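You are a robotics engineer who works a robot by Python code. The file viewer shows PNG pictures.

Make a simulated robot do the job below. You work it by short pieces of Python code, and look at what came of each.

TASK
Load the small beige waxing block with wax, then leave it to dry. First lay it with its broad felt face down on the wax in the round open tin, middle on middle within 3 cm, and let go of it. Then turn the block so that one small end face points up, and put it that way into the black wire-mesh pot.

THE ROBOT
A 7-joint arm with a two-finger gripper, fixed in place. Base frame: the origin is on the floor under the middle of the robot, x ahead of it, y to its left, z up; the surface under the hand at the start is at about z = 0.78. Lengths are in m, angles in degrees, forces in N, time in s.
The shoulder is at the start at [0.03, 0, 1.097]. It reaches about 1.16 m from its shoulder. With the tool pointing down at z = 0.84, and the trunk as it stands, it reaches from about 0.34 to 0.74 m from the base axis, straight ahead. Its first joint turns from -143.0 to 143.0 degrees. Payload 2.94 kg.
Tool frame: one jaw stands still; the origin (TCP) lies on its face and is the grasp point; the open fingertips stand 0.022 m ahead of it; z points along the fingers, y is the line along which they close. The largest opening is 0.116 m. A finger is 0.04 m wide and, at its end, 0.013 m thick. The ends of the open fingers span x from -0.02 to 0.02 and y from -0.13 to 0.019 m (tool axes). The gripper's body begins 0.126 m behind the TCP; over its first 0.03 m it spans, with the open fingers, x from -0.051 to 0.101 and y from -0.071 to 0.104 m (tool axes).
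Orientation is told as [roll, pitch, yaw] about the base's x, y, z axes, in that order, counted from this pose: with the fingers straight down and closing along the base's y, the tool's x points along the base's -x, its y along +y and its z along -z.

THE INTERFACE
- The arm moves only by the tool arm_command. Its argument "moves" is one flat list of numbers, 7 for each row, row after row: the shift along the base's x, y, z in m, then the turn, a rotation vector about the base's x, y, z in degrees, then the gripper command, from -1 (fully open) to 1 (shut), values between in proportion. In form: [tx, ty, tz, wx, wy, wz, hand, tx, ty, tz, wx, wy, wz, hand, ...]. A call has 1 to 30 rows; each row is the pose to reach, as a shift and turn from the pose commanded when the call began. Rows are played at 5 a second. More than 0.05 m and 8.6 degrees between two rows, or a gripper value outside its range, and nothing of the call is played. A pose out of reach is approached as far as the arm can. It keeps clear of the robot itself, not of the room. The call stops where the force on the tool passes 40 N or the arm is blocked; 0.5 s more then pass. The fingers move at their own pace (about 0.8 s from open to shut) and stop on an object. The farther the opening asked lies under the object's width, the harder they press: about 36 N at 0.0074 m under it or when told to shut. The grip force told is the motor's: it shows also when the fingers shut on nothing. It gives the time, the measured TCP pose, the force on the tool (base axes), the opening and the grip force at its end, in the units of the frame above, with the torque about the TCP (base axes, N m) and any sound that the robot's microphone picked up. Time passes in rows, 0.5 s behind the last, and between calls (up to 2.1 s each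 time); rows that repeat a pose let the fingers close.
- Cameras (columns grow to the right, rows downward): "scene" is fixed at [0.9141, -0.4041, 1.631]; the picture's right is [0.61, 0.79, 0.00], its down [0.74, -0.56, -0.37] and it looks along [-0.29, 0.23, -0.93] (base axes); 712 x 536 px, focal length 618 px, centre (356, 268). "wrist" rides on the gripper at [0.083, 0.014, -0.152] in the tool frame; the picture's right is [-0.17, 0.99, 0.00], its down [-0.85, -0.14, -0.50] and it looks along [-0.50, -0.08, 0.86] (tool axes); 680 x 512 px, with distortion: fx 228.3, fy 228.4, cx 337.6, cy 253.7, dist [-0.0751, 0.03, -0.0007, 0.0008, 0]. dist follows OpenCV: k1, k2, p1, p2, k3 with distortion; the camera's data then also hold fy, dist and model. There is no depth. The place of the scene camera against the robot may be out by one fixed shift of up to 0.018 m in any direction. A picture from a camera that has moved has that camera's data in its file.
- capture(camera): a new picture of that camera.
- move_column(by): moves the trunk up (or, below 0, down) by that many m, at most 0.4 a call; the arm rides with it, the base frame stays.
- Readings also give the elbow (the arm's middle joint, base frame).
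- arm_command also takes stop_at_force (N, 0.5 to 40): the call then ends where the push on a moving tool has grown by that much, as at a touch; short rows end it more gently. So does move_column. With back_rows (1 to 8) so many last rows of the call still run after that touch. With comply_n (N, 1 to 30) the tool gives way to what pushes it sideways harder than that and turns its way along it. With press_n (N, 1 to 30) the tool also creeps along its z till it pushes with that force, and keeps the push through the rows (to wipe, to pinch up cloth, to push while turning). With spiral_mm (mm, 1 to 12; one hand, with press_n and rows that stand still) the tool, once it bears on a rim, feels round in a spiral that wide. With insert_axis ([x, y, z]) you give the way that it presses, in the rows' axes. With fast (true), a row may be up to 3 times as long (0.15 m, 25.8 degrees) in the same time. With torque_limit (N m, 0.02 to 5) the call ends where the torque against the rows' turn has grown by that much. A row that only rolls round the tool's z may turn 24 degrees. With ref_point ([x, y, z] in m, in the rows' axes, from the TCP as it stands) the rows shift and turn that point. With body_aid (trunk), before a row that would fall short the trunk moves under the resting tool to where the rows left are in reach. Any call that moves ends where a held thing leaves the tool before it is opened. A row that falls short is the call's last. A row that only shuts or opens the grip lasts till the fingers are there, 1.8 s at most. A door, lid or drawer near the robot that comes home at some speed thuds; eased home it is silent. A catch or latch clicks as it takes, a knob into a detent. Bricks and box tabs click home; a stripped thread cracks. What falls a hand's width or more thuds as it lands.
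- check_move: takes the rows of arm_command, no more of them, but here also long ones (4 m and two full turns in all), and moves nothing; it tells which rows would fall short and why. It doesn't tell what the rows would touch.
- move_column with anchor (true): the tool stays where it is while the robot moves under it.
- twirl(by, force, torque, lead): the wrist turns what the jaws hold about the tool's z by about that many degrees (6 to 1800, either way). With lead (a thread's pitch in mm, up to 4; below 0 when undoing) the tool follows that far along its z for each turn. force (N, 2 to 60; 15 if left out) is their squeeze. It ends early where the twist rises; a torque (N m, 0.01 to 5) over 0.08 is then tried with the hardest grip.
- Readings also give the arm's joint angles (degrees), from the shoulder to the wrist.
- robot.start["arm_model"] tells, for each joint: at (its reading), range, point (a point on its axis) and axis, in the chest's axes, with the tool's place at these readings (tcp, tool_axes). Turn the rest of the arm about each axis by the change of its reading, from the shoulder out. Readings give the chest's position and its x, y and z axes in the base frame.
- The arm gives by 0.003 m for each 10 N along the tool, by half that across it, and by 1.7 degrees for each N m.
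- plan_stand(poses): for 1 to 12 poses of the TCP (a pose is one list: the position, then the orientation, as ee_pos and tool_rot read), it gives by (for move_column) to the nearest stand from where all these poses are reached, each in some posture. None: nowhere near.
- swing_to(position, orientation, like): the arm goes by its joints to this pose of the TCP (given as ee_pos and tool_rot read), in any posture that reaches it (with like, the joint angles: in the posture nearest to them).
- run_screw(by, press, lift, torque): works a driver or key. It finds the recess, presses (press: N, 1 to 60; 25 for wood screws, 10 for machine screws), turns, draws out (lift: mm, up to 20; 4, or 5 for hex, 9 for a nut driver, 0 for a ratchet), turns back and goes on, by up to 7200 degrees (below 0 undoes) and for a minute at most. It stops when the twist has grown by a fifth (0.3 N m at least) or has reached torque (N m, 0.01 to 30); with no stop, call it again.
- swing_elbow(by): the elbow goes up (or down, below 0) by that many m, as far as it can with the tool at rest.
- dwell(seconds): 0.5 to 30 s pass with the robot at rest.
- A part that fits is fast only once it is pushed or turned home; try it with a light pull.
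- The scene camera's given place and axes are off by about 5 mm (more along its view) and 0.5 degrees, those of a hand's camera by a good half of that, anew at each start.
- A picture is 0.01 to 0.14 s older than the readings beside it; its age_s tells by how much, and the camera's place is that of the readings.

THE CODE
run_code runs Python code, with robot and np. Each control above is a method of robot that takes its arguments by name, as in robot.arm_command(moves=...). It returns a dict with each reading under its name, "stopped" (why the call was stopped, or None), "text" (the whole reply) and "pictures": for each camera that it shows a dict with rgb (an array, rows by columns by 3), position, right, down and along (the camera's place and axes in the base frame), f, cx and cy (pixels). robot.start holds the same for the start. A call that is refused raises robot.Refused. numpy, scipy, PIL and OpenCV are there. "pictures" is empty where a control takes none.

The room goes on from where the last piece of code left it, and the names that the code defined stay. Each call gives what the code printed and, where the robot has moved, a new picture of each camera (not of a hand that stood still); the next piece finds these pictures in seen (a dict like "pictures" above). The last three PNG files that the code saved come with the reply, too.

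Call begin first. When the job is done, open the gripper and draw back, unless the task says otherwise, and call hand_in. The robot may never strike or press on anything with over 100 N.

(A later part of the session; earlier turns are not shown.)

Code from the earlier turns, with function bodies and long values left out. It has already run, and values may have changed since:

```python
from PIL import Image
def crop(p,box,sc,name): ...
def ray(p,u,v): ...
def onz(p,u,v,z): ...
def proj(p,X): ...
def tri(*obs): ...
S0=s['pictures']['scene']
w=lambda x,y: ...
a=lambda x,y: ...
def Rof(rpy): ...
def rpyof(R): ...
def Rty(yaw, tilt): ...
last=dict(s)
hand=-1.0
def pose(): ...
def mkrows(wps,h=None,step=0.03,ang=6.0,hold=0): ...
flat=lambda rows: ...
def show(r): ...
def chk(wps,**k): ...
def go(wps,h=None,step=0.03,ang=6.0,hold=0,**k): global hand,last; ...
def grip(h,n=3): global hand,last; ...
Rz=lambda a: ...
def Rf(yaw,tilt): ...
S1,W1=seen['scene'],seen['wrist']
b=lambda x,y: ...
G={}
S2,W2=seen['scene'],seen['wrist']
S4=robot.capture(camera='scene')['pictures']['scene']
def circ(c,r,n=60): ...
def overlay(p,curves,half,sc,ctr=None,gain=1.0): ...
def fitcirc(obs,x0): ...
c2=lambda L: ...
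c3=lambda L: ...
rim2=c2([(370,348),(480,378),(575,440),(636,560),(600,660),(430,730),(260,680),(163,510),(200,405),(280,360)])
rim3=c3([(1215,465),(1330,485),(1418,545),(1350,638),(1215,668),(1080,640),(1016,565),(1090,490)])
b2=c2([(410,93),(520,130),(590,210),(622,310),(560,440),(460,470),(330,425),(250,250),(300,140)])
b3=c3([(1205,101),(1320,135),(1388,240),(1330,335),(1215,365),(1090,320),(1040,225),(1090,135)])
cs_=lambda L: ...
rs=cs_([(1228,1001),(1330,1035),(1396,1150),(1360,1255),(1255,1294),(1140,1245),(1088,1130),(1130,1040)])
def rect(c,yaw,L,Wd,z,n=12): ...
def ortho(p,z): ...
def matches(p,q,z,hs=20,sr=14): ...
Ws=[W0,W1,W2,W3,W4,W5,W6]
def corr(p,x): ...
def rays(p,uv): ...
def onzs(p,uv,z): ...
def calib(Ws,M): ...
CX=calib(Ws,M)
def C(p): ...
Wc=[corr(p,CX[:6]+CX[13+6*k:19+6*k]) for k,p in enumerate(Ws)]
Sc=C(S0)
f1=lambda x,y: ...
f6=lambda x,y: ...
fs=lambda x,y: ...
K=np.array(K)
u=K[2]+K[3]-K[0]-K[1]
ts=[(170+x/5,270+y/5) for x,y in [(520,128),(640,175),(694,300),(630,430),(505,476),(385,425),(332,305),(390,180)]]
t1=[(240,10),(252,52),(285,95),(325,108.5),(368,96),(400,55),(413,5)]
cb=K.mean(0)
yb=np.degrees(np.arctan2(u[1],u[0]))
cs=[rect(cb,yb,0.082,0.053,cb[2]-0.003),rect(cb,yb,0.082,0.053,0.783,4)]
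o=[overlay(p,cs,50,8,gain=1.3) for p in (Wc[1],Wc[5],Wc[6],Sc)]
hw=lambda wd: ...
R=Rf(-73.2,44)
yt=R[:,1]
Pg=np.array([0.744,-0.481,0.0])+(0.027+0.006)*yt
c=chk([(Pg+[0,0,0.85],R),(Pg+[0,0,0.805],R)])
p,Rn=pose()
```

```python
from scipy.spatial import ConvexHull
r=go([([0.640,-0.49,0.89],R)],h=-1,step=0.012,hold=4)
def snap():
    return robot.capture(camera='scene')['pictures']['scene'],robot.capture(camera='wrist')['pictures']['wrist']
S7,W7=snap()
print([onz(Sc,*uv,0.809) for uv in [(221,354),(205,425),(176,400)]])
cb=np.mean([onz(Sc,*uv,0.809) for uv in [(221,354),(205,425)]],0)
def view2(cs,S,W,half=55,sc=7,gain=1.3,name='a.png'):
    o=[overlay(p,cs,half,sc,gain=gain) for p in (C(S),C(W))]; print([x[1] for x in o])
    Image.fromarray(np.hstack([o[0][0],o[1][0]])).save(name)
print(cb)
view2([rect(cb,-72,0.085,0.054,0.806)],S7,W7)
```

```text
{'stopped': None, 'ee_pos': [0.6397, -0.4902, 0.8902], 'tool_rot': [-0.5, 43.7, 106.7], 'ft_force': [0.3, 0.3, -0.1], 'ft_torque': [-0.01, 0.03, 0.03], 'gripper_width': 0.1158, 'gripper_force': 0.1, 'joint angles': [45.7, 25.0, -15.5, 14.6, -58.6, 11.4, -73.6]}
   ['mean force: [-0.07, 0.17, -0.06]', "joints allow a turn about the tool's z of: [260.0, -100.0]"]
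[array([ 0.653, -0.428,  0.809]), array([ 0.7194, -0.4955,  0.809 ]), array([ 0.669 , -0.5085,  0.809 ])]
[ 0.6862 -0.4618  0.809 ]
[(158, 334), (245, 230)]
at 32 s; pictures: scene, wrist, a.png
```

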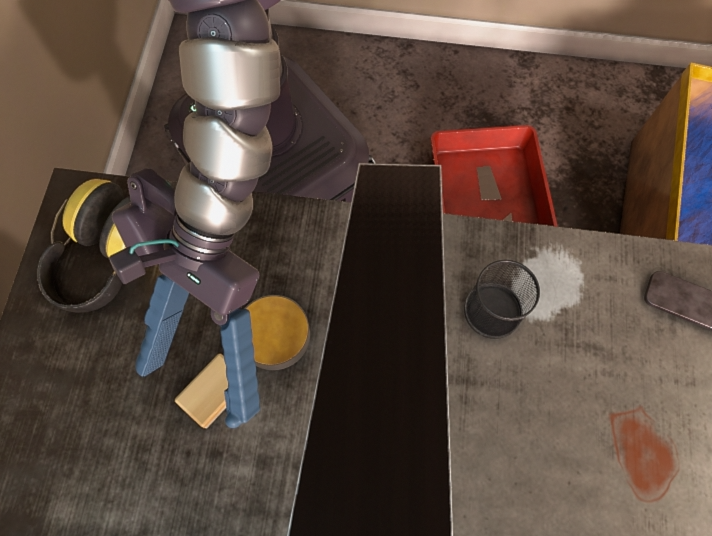

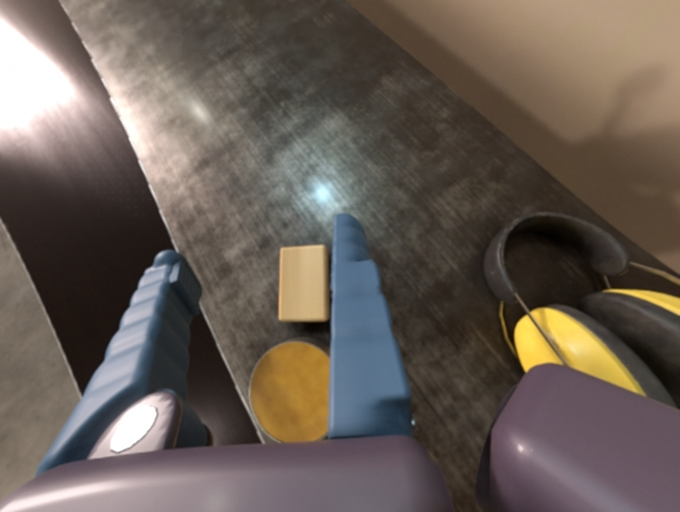

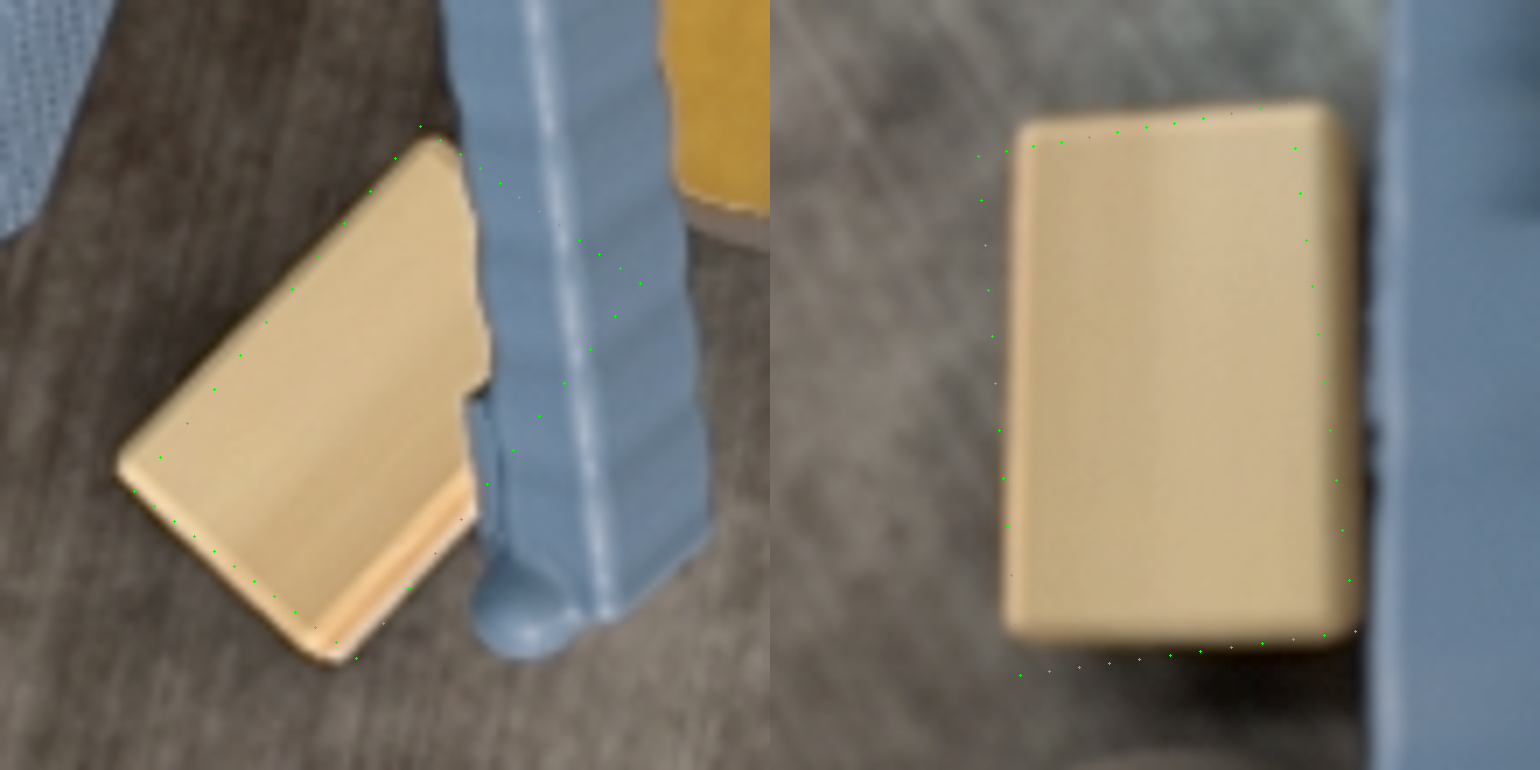

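```python
W7c,S7c=C(W7),C(S7)
pw=lambda x,y:(W7c,245+(x-770)/7,230+y/7); ps=lambda x,y:(S7c,158+x/7,334+y/7)
K=np.array([onz(*pw(*q),0.809) for q in [(1322,620),(1028,622),(1038,135),(1308,118)]]);print(K,K.mean(0))
u=K[2]+K[3]-K[0]-K[1];print(np.degrees(np.arctan2(u[1],u[0])))
print([onz(*ps(*q),0.809) for q in [(435,152),(308,628),(135,460)]])
print('cup pin',tri((Sc,133,234),(W7c,562,345),(Wc[0],250,119)))
print('cup outline',[onz(Sc,*uv,0.83) for uv in [(160,215),(153,242),(135,262),(145,197)]])
# bracket in the tool frame
def totool(p,rd):
    P=np.array(rd[0]);Rm=Rof(rd[1]);q=dict(p);q['position']=Rm.T@(p['position']-P)
    for k in('right','down','along'): q[k]=Rm.T@p[k]
    return q
T1=totool(C(S1),([0.7439,-0.4298,0.9023],[0,-28.1,-35]));T2=totool(C(S2),([0.859,-0.0431,0.9526],[0,-27.6,-5.9]));T4=totool(C(S4),([0.9307,-0.0713,0.9607],[0.3,-41.8,-6.2]))
print('hinge',tri((T1,313.5,267.5),(T2,648,83),(T4,645,124)))
print('corner',tri((T1,295,353),(T2,653,175),(T4,665,217)))
print('corner',tri((T1,328,315),(T2,674,118),(T4,681,158)))
```

```text
[[ 0.6523 -0.4306  0.809 ]
 [ 0.6981 -0.4216  0.809 ]
 [ 0.7141 -0.4984  0.809 ]
 [ 0.6693 -0.5079  0.809 ]] [ 0.6835 -0.4646  0.809 ]
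-77.88225087754974
[array([ 0.6542, -0.4302,  0.809 ]), array([ 0.7156, -0.4977,  0.809 ]), array([ 0.6697, -0.507 ,  0.809 ])]
cup pin (array([ 0.4515, -0.4388,  0.8499]), [0.0076, 0.0084, 0.0018])
cup outline [array([ 0.435 , -0.3861,  0.83  ]), array([ 0.4657, -0.4158,  0.83  ]), array([ 0.4769, -0.4514,  0.83  ]), array([ 0.3966, -0.3884,  0.83  ])]
hinge (array([-0.0126,  0.091 , -0.2041]), [0.0003, 0.0011, 0.0012])
corner (array([-0.0472,  0.0685, -0.1226]), [0.0011, 0.001, 0.0006])
corner (array([-0.0383,  0.1031, -0.1672]), [0.001, 0.0014, 0.0008])
at 32 s; pictures: none, as the robot has not moved
```

```python
cb=np.array([0.684,-0.4642,0]);yb=-77.7
R=Rf(yb,38); yt=R[:,1]
Pg=cb+(0.027+0.006)*yt
c=chk([(Pg+[0,0,0.85],R),(Pg+[0,0,0.805],R)])
if 'every row' in c['text']:
    r=go([(Pg+[0,0,0.85],R)],h=hw(0.085),step=0.012,ang=3,hold=3)
    S8,W8=snap(); view2([rect(cb,yb,0.085,0.054,0.806)],S8,W8,half=64,sc=6)
```

```text
4 every row is in reach
{'stopped': None, 'ee_pos': [0.6519, -0.4723, 0.8487], 'tool_rot': [0.1, 38.2, 102.4], 'ft_force': [0.1, -0.2, 0.1], 'ft_torque': [-0.03, -0.01, 0.0], 'gripper_width': 0.0856, 'gripper_force': 0.0, 'joint angles': [38.9, 27.5, -10.4, 11.5, -49.1, 13.7, -84.7]}
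   ['mean force: [0.16, -0.17, -0.22]', "joints allow a turn about the tool's z of: [270.0, -80.0]"]
[(147, 325), (243, 194)]
at 34 s; pictures: scene, wrist, a.png
```

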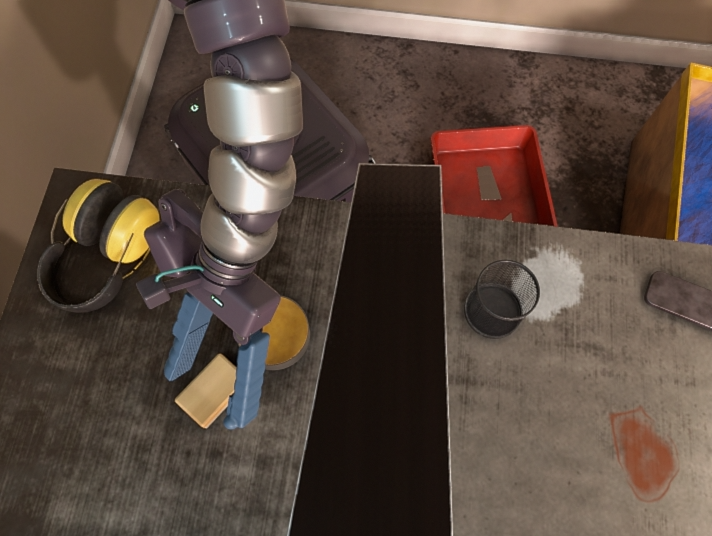

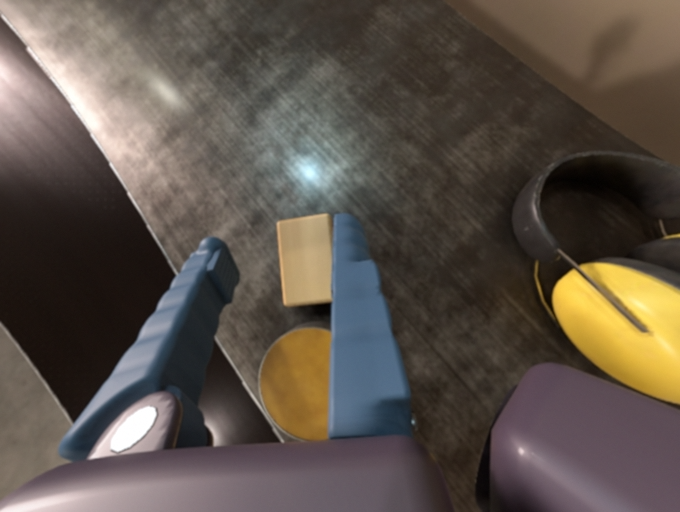

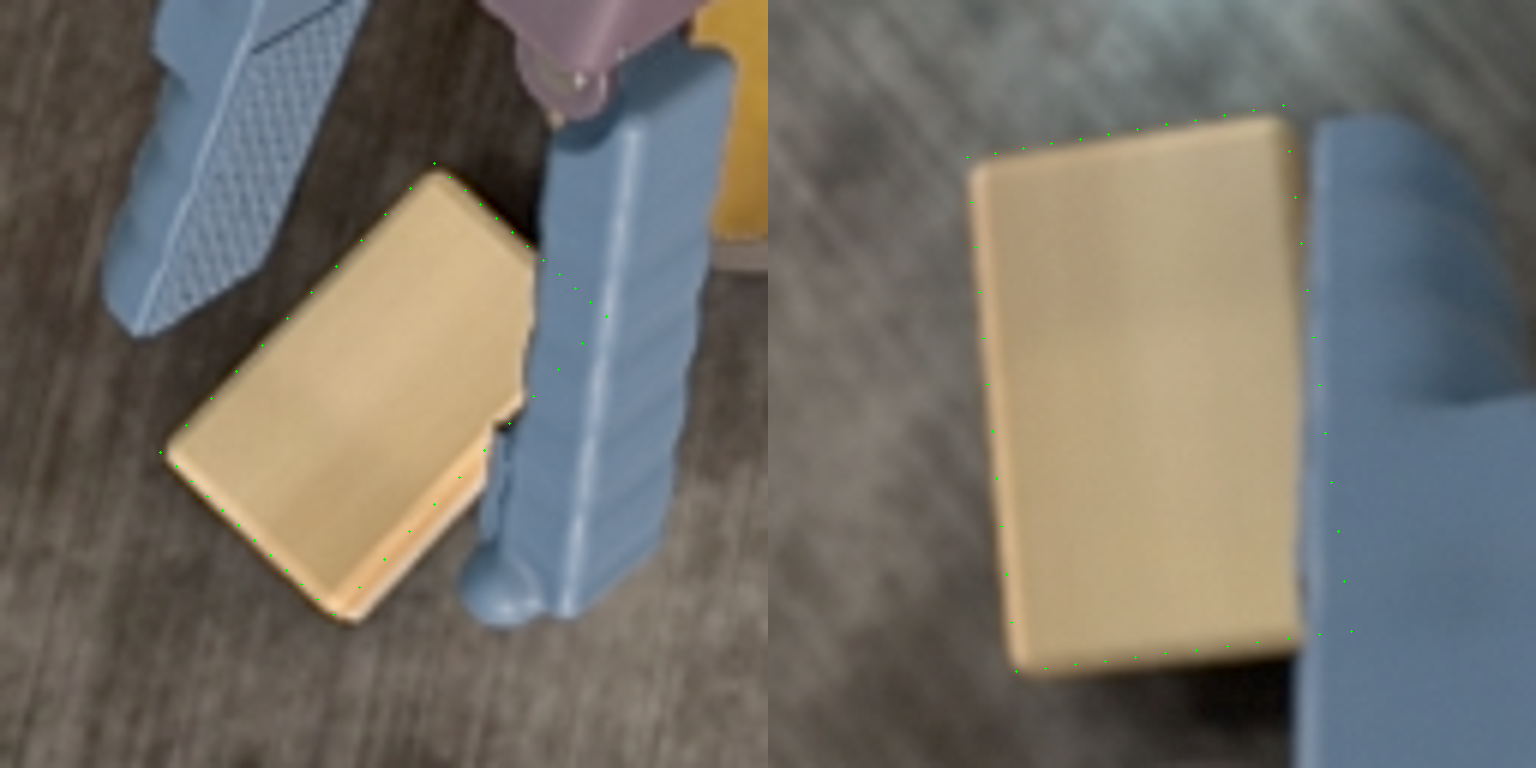

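```python
r=go([(Pg+[0,0,0.817],R)],step=0.005,hold=1,stop_at_force=3)
if not r['stopped']:
    r=go([(Pg+[0,0,0.802],R)],step=0.0015,hold=1,stop_at_force=2.5)
zt=last['ee_pos'][2]
r=go([(Pg+[0,0,zt+0.0035],R)],step=0.002,hold=2)
```

```text
{'stopped': None, 'ee_pos': [0.6523, -0.4713, 0.817], 'tool_rot': [0.1, 38.2, 102.3], 'ft_force': [-0.4, 0.1, -0.2], 'ft_torque': [-0.02, 0.0, 0.0], 'gripper_width': 0.0856, 'gripper_force': 0.1, 'joint angles': [39.3, 29.2, -10.5, 10.5, -51.8, 13.8, -83.1]}
   ["joints allow a turn about the tool's z of: [270.0, -90.0]"]
{'stopped': "stopped in row 9: the force on the tool changed by as much as was asked; the commanded pose now lies on the row's line, as far along as the tool got", 'ee_pos': [0.6515, -0.4706, 0.8077], 'tool_rot': [0.2, 38.2, 102.4], 'ft_force': [-0.3, -0.4, 0.2], 'ft_torque': [-0.01, 0.01, -0.02], 'gripper_width': 0.0856, 'gripper_force': 0.1, 'joint angles': [39.4, 29.6, -10.5, 10.3, -52.9, 13.8, -82.2]}
   ["joints allow a turn about the tool's z of: [260.0, -80.0]", "stopped in row 9: the force on the tool changed by as much as was asked; the commanded pose now lies on the row's line, as far along as the tool got"]
{'stopped': None, 'ee_pos': [0.6521, -0.47, 0.8107], 'tool_rot': [-0.4, 37.8, 102.1], 'ft_force': [0.6, -0.7, 0.3], 'ft_torque': [0.01, 0.02, 0.02], 'gripper_width': 0.0856, 'gripper_force': 0.1, 'joint angles': [39.3, 29.4, -10.3, 10.5, -52.0, 13.6, -82.9]}
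   ['mean force: [-0.1, -0.03, 0.11]', "joints allow a turn about the tool's z of: [270.0, -80.0]"]
at 39 s; pictures: scene, wrist
```

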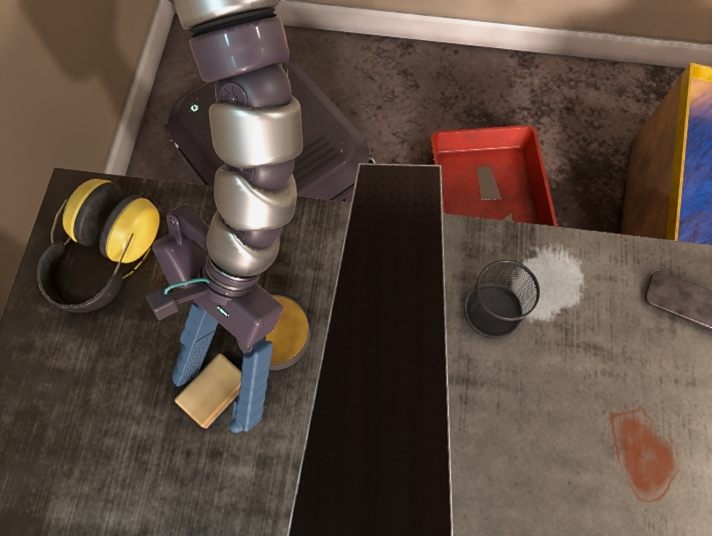

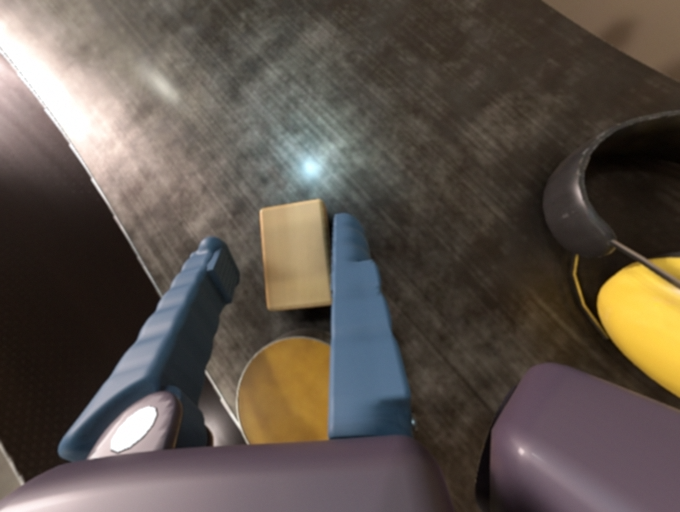

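```python
Pg=cb+0.028*yt
r=go([(Pg+[0,0,0.811],R)],step=0.002,hold=1)
def ramp(w0,w1,n,hold=3):
    global last,hand
    hs=[hw(x) for x in np.linspace(w0,w1,n+1)[1:]]; hs+= [hs[-1]]*hold
    r=robot.arm_command(moves=flat([[0]*6+[float(np.clip(h,-1,1))] for h in hs])); last=r; hand=float(np.clip(hs[-1],-1,1)); show(r); return r
ramp(0.085,0.046,8)
S9,W9=snap(); view2([rect(cb,yb,0.085,0.054,0.806)],S9,W9,half=80,sc=5)
```

```text
{'stopped': None, 'ee_pos': [0.657, -0.4717, 0.8129], 'tool_rot': [0.2, 37.9, 102.4], 'ft_force': [-0.5, 0.2, -0.2], 'ft_torque': [-0.01, 0.01, 0.05], 'gripper_width': 0.0856, 'gripper_force': 0.0, 'joint angles': [38.8, 29.7, -10.1, 9.8, -51.1, 14.1, -84.7]}
   ["joints allow a turn about the tool's z of: [270.0, -80.0]"]
{'stopped': None, 'ee_pos': [0.6556, -0.4719, 0.8116], 'tool_rot': [0.3, 37.6, 102.5], 'ft_force': [-0.3, 0.8, -0.4], 'ft_torque': [0.02, 0.03, -0.02], 'gripper_width': 0.0537, 'gripper_force': 35.0, 'joint angles': [38.7, 29.8, -9.9, 9.6, -50.5, 14.2, -85.6]}
   ['mean force: [0.21, -0.02, -0.03]', "joints allow a turn about the tool's z of: [270.0, -80.0]"]
[(131, 309), (223, 176)]
at 44 s; pictures: scene, wrist, a.png
```

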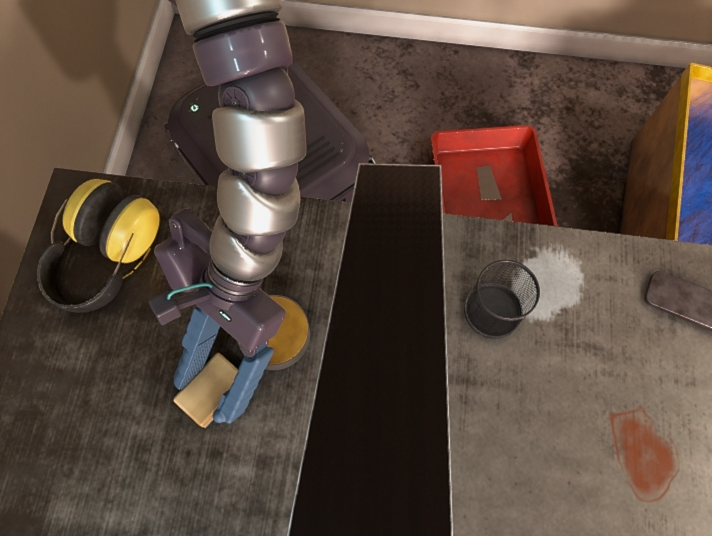

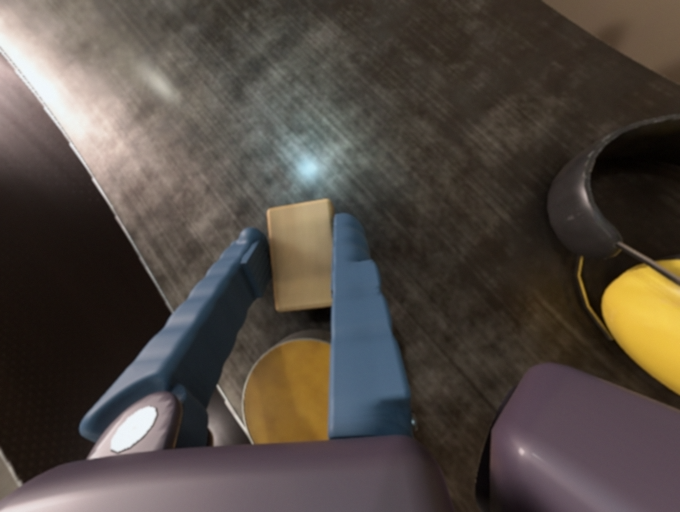

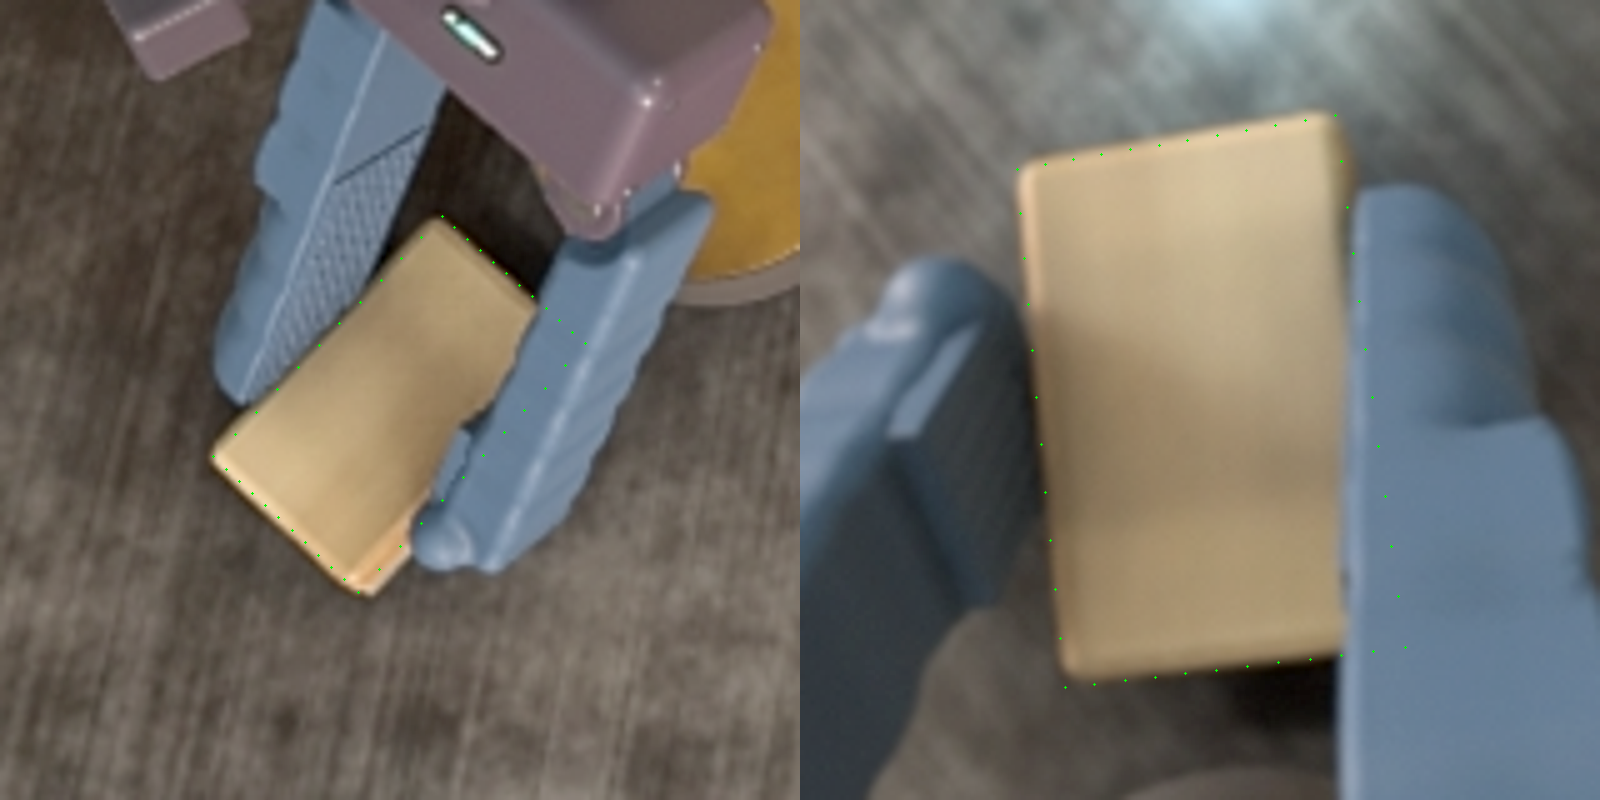

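```python
pg,Rg=pose()
Rb=Rz(yb); cb3=np.array([0.683,-0.4648,0.796])
blk_t=Rg.T@(cb3-pg); Rbt=Rg.T@Rb   # block in the tool frame
print(blk_t)
r=go([(pg+[0,0,0.015],Rg),(pg+[0,0,0.07],Rg)],step=0.01,hold=2)
tin=np.array([0.6685,-0.3538,0.814])
Rt=Rz(-62)@Rbt.T
Pt=tin+[0,0,0.013]-Rt@blk_t; print(Pt,rpyof(Rt))
if last['gripper_width']>0.05:
    r=go([(Pt+[0,0,0.04],Rt),(Pt+[0,0,0.015],Rt)],step=0.015,ang=3,hold=4)
    S10,W10=snap(); view2([rect(tin,-62,0.085,0.054,0.852),circ(tin,0.049)],S10,W10,half=100,sc=4)
```

```text
[-0.0103 -0.0283  0.0116]
{'stopped': None, 'ee_pos': [0.6562, -0.4725, 0.881], 'tool_rot': [0.2, 37.7, 102.1], 'ft_force': [0.3, -0.3, -1.5], 'ft_torque': [-0.03, 0.02, -0.01], 'gripper_width': 0.0537, 'gripper_force': 34.3, 'joint angles': [37.0, 26.4, -9.2, 11.5, -45.0, 14.2, -89.4]}
   ['mean force: [0.09, -0.47, -0.69]', "joints allow a turn about the tool's z of: [260.0, -80.0]"]
[ 0.644  -0.368   0.8426] [  0.3  37.6 118.2]
{'stopped': None, 'ee_pos': [0.6453, -0.3681, 0.858], 'tool_rot': [0.3, 37.9, 118.2], 'ft_force': [1.4, -0.1, -0.2], 'ft_torque': [-0.04, 0.02, 0.01], 'gripper_width': 0.0537, 'gripper_force': 35.0, 'joint angles': [43.9, 22.8, -22.1, 18.2, -53.5, 7.7, -69.3]}
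   ['mean force: [-0.04, -0.24, -0.78]', "joints allow a turn about the tool's z of: [250.0, -110.0]"]
[(170, 226), (210, 157)]
at 49 s; pictures: scene, wrist, a.png
```

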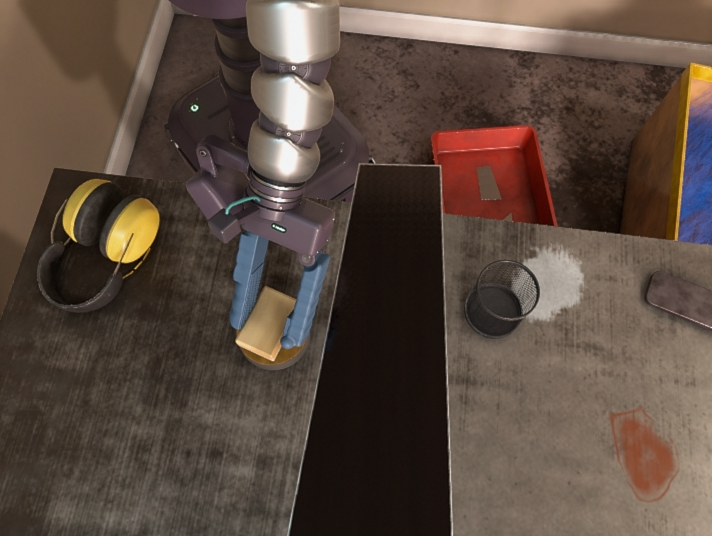

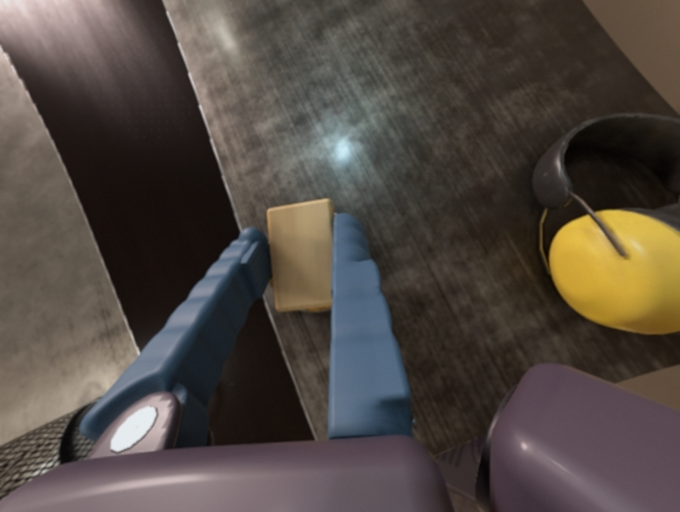

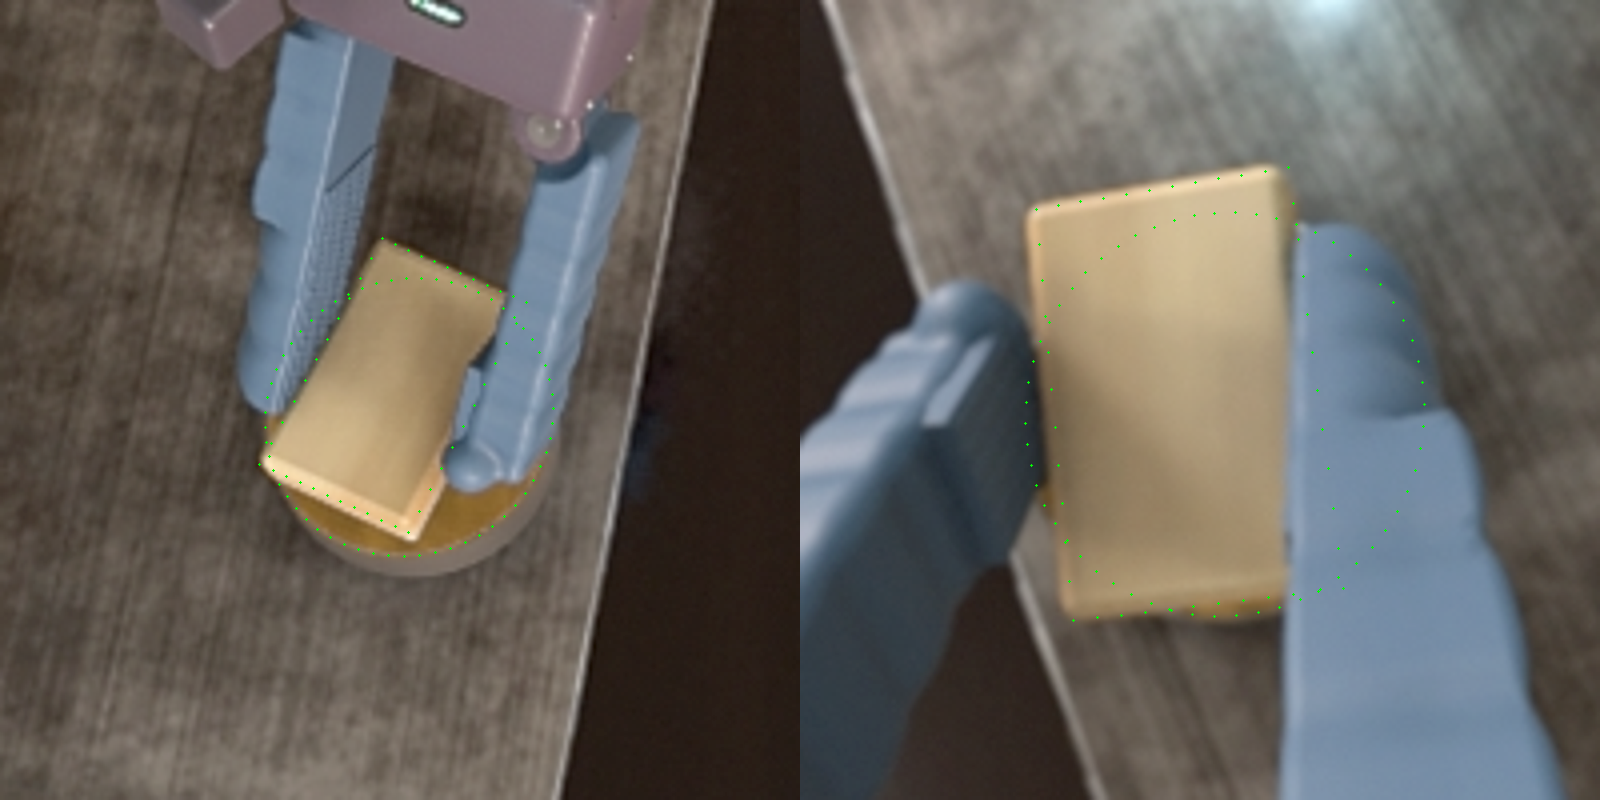

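```python
r=go([(Pt+[0,0,0.006],Rt)],step=0.004,hold=1,stop_at_force=3)
if not r['stopped']:
    r=go([(Pt+[0,0,-0.008],Rt)],step=0.001,hold=1,stop_at_force=2.5)
r=robot.dwell(seconds=1.0); last=r; show(r)
```

```text
{'stopped': None, 'ee_pos': [0.6425, -0.3656, 0.8486], 'tool_rot': [0.5, 37.4, 118.3], 'ft_force': [-0.4, -0.7, -0.7], 'ft_torque': [0.02, 0.0, -0.01], 'gripper_width': 0.0537, 'gripper_force': 34.9, 'joint angles': [44.4, 23.2, -22.2, 18.0, -54.1, 7.7, -69.1]}
   ["joints allow a turn about the tool's z of: [250.0, -110.0]"]
{'stopped': "stopped in row 12: the force on the tool changed by as much as was asked; the commanded pose now lies on the row's line, as far along as the tool got", 'ee_pos': [0.6429, -0.3685, 0.8403], 'tool_rot': [0.2, 37.4, 118.2], 'ft_force': [-0.7, -0.6, 1.0], 'ft_torque': [-0.05, -0.02, -0.02], 'gripper_width': 0.0537, 'gripper_force': 34.7, 'joint angles': [45.6, 23.7, -22.7, 17.6, -55.1, 8.0, -68.3]}
   ["joints allow a turn about the tool's z of: [250.0, -120.0]", "stopped in row 12: the force on the tool changed by as much as was asked; the commanded pose now lies on the row's line, as far along as the tool got"]
{'stopped': None, 'ee_pos': [0.6429, -0.3684, 0.8404], 'tool_rot': [0.2, 37.4, 118.2], 'ft_force': [-0.3, -1.0, 0.1], 'ft_torque': [0.0, -0.01, -0.04], 'gripper_width': 0.0537, 'gripper_force': 35.1, 'joint angles': [45.5, 23.7, -22.7, 17.6, -55.1, 8.0, -68.4]}
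   ['mean force: [0.07, 0.08, 0.43]']
at 54 s; pictures: scene, wrist
```

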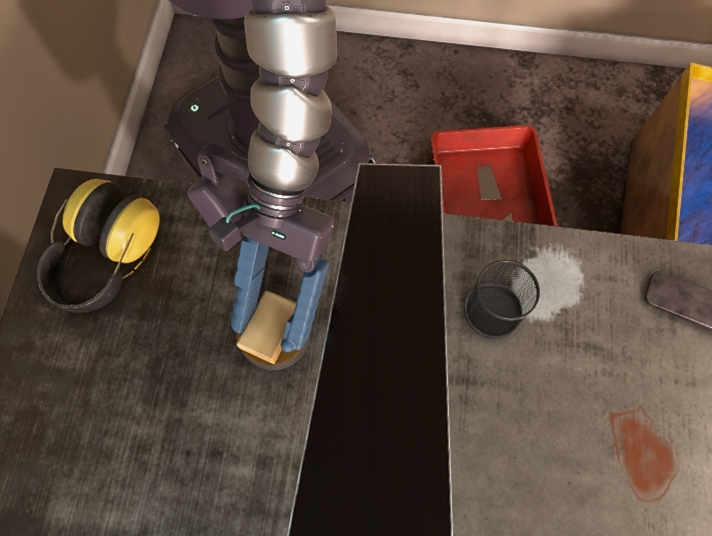

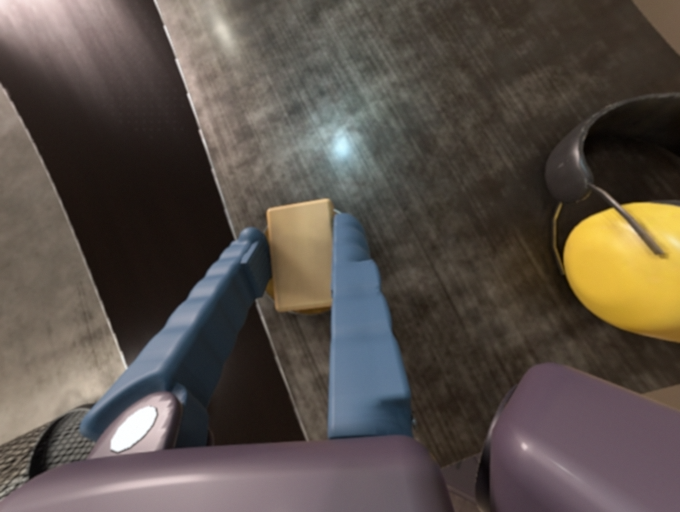

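```python
ramp(0.046,0.08,5,hold=2)
p,Rn=pose(); yt=Rt[:,1]
r=go([(p+0.006*yt+[0,0,0.002],Rt),(p+0.008*yt+[0,0,0.03],Rt)],step=0.004,hold=0)
r=go([(p+0.03*yt+[0,0,0.08],Rt)],h=-1,step=0.015,hold=2)
r=robot.dwell(seconds=3.0); last=r
S11,W11=snap(); view2([rect(tin,-62,0.085,0.054,0.835),circ(tin,0.049)],S11,W11,half=64,sc=6)
```

```text
{'stopped': None, 'ee_pos': [0.643, -0.3684, 0.8403], 'tool_rot': [0.1, 37.5, 118.2], 'ft_force': [0.3, -0.6, 0.0], 'ft_torque': [-0.01, 0.01, -0.02], 'gripper_width': 0.0804, 'gripper_force': 0.0, 'joint angles': [45.8, 23.7, -22.9, 17.6, -55.2, 7.9, -68.0]}
   ['mean force: [-0.34, -0.06, 0.04]', "joints allow a turn about the tool's z of: [250.0, -120.0]"]
{'stopped': None, 'ee_pos': [0.637, -0.3721, 0.8697], 'tool_rot': [0.0, 37.6, 118.3], 'ft_force': [0.2, -0.3, 0.6], 'ft_torque': [0.0, -0.03, -0.04], 'gripper_width': 0.0804, 'gripper_force': 0.1, 'joint angles': [42.6, 21.9, -20.8, 19.2, -54.0, 6.8, -69.6]}
   ["joints allow a turn about the tool's z of: [260.0, -110.0]"]
{'stopped': None, 'ee_pos': [0.6175, -0.3816, 0.9209], 'tool_rot': [0.3, 37.7, 118.2], 'ft_force': [0.1, -0.2, -0.1], 'ft_torque': [0.01, 0.0, 0.01], 'gripper_width': 0.1154, 'gripper_force': 0.1, 'joint angles': [38.4, 19.0, -17.5, 21.6, -53.4, 5.5, -72.8]}
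   ['mean force: [-0.75, 0.03, 0.06]', "joints allow a turn about the tool's z of: [270.0, -110.0]"]
[(207, 264), (233, 203)]
at 62 s; pictures: scene, wrist, a.png
```

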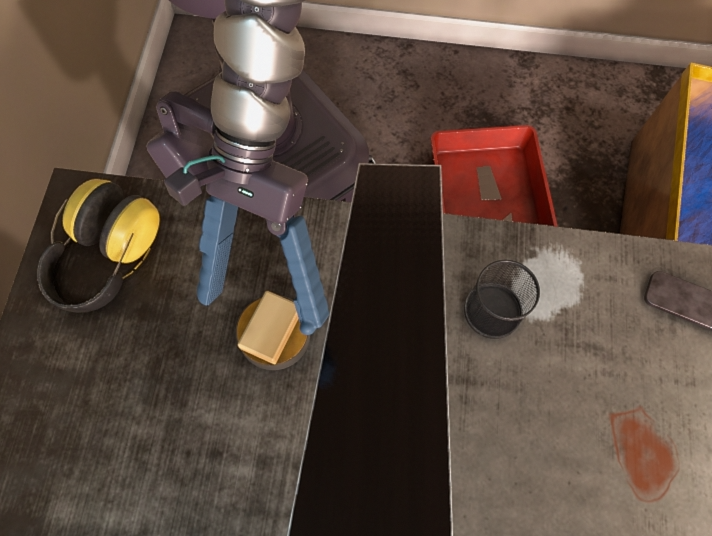

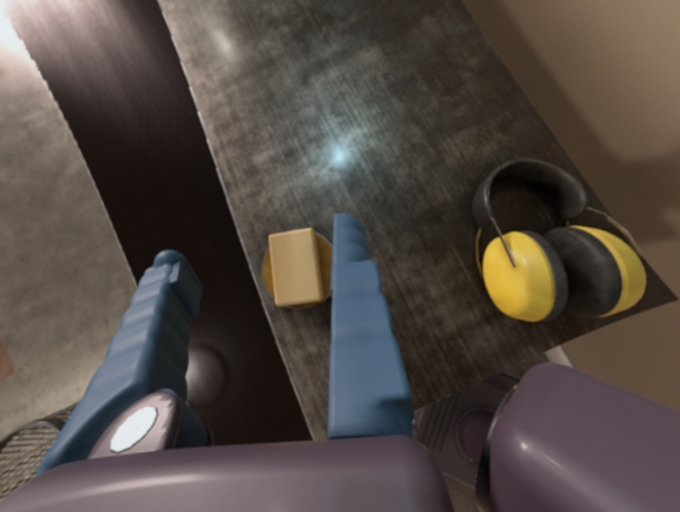

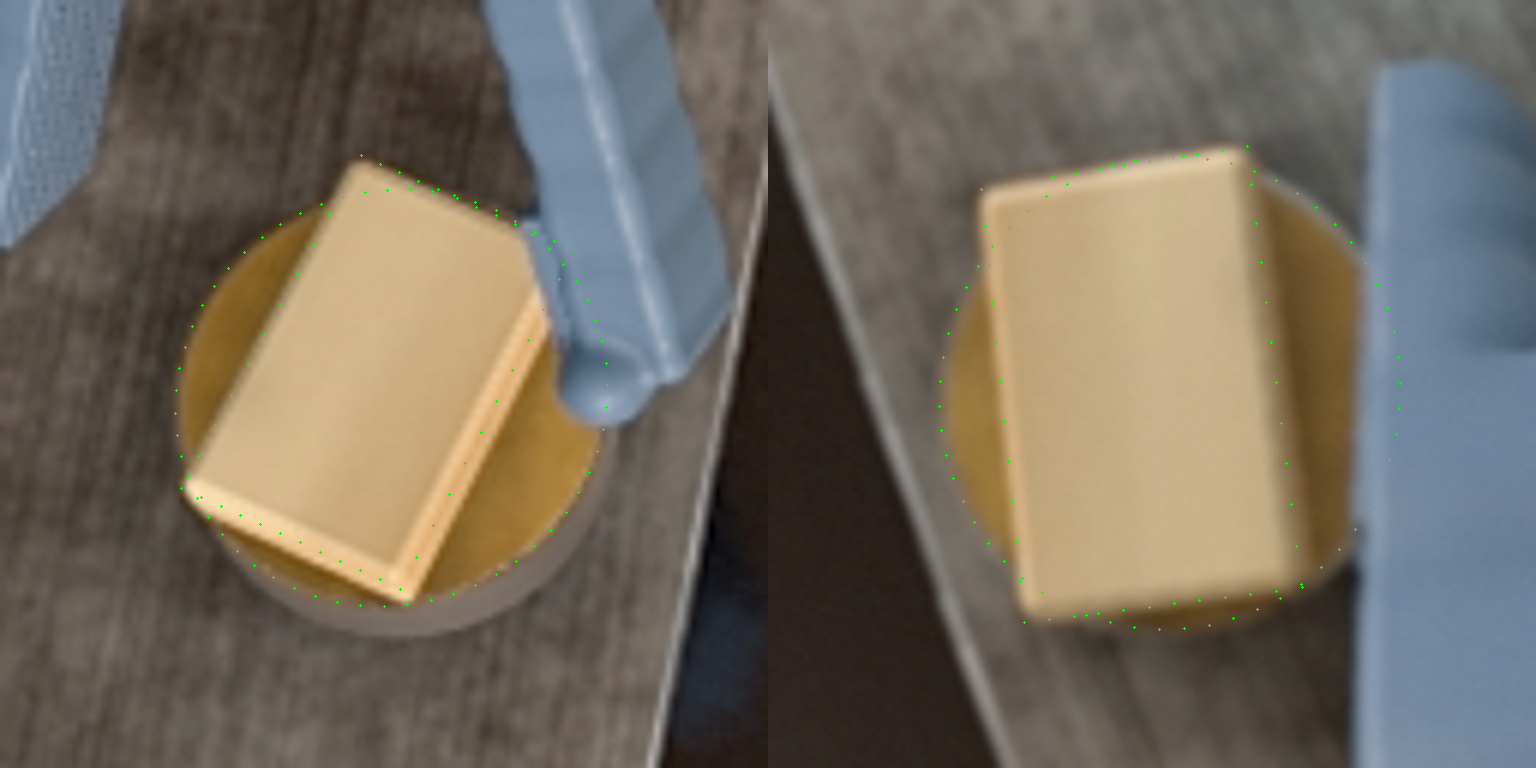

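```python
def ony(p,u,v,y):
    o,d=ray(p,u,v); return o+d*(y-o[1])/d[1]
rd9=([0.6556,-0.4719,0.8116],[0.3,37.6,102.5]); rd8=([0.6519,-0.4723,0.8487],[0.1,38.2,102.4])
TW9=totool(C(W9),rd9);TS9=totool(C(S9),rd9);TS8=totool(C(S8),rd8)
TG=totool(C(G[0.1][0]),([0.7424,-0.4305,0.9018],[0,-27.9,-35.1]))
print('cam in tool',TW9['position'])
for q in [(975,328),(918,438),(985,605)]: print('moving pad',ony(TW9,223+(q[0]-800)/5,176+q[1]/5,-0.0545))
print('pad prox tri',tri((TW9,223+118/5,176+438/5),(TS9,131+458/5,309+432/5)))
print('pad dist tri',tri((TW9,223+175/5,176+328/5),(TS9,131+432/5,309+500/5)))
for q in [(140,335),(262,268),(255,50)]: print('fixed',ony(TS8,147+q[0]/6,325+q[1]/6,0))
for q in [(558,268),(578,282),(585,283),(620,339),(612,340),(599,329)]: print('fixed T2/T4',ony(T2 if q[0]<590 else T4,*q,0))
print('tip+x',tri((TW9,223+558/5,176+193/5),(TS8,147+140/6,325+335/6),(TS9,131+245/5,309+402/5)))
crop(S2,(450,180,620,350),5,'a.png');crop(S4,(470,230,640,400),5,'b.png')
```

```text
cam in tool [ 0.0822  0.0133 -0.1517]
moving pad [ 0.0195 -0.0545 -0.0102]
moving pad [ 0.0175 -0.0545 -0.0357]
moving pad [-0.0083 -0.0545 -0.0372]
pad prox tri (array([ 0.0152, -0.0574, -0.0299]), [0.0009, 0.0009])
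pad dist tri (array([ 0.0158, -0.0585, -0.0018]), [0.0, 0.0])
fixed [0.0213 0.     0.0127]
fixed [-0.0163  0.      0.0179]
fixed [ 0.0187  0.     -0.0753]
fixed T2/T4 [0.0153 0.     0.014 ]
fixed T2/T4 [-0.0184  0.      0.0118]
fixed T2/T4 [-0.0295  0.      0.0045]
fixed T2/T4 [-0.0354  0.     -0.0005]
fixed T2/T4 [-0.022   0.      0.0091]
fixed T2/T4 [-0.0034  0.      0.0037]
tip+x (array([0.0209, 0.    , 0.014 ]), [0.0003, 0.0006, 0.0006])
at 62 s; pictures: a.png, b.png
```

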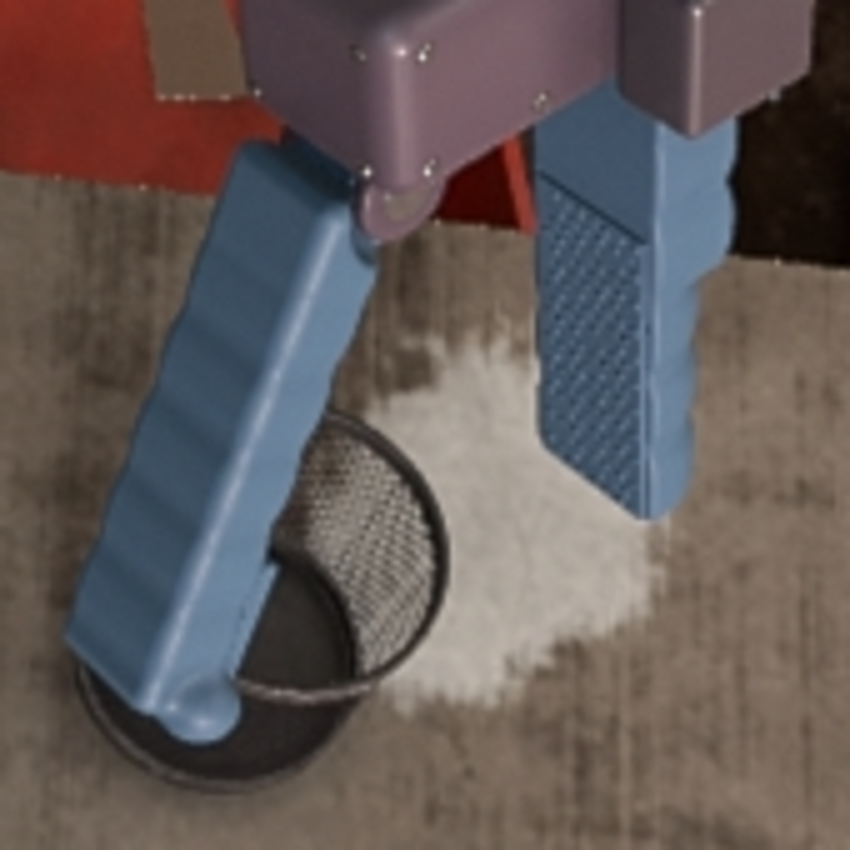

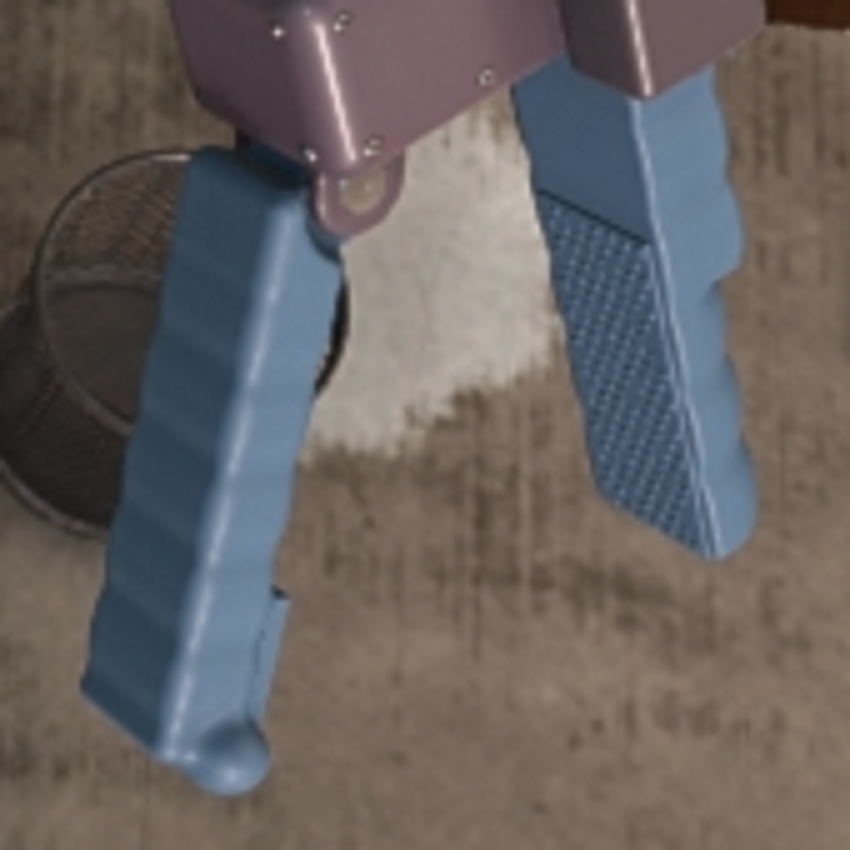

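```python
yb=-62; ub=Rz(yb)[:,0]; vb=Rz(yb)[:,1]
cb=np.array([0.668,-0.354,0])
R2=Rty(yb,10)
Pg=cb-(0.0425+0.004)*ub+(0.027+0.008)*vb
wp=[([0.61,-0.34,0.99],Rf(-62,15)),([0.62,-0.31,0.99],Rty(30,0)),(Pg+[0,0,0.96],R2),(Pg+[0,0,0.885],R2)]
c=chk(wp+[(Pg+[0,0,0.83],R2)],step=0.03,ang=8.3)
print(len(mkrows(wp[:2],step=0.03,ang=8)))
if 'every row' in c['text']:
    r=go(wp[:2],step=0.03,ang=7)
    r=go(wp[2:],step=0.02,ang=7,hold=3)
    S12,W12=snap(); view2([rect(cb,yb,0.085,0.054,0.835),circ(tin,0.049)],S12,W12,half=64,sc=6)
```

```text
Traceback (most recent call last):
  File "code27", line 7, in <module>
    c=chk(wp+[(Pg+[0,0,0.83],R2)],step=0.03,ang=8.3)
  File "code4", line 23, in chk
    rows=mkrows(wps,**k); r=robot.check_move(moves=flat(rows)); print(len(rows),r['text']); return r
                            ~~~~~~~~~~~~~~~~^^^^^^^^^^^^^^^^^^
Refused: moves must be a list of 7 to 210 entries
at 62 s; pictures: none, as the robot has not moved
```

```python
c=chk(wp+[(Pg+[0,0,0.83],R2)],step=0.05,ang=15)
if 'every row' in c['text']:
    r=go(wp[:2],step=0.03,ang=7)
    r=go(wp[2:],step=0.02,ang=7,hold=3)
    S12,W12=snap(); view2([rect(cb,yb,0.085,0.054,0.835),circ(tin,0.049)],S12,W12,half=64,sc=6)
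```

```text
19 would fall short: row 15, 16, 17, 18, 19 (row 15: joint 7 at its end (1 is at the shoulder); short by 0.003 m and 109.0 degrees; another posture of the arm reaches the last pose; with body_aid the robot looks for a place from which the rows are in reach)
at 62 s; pictures: scene, wrist
```

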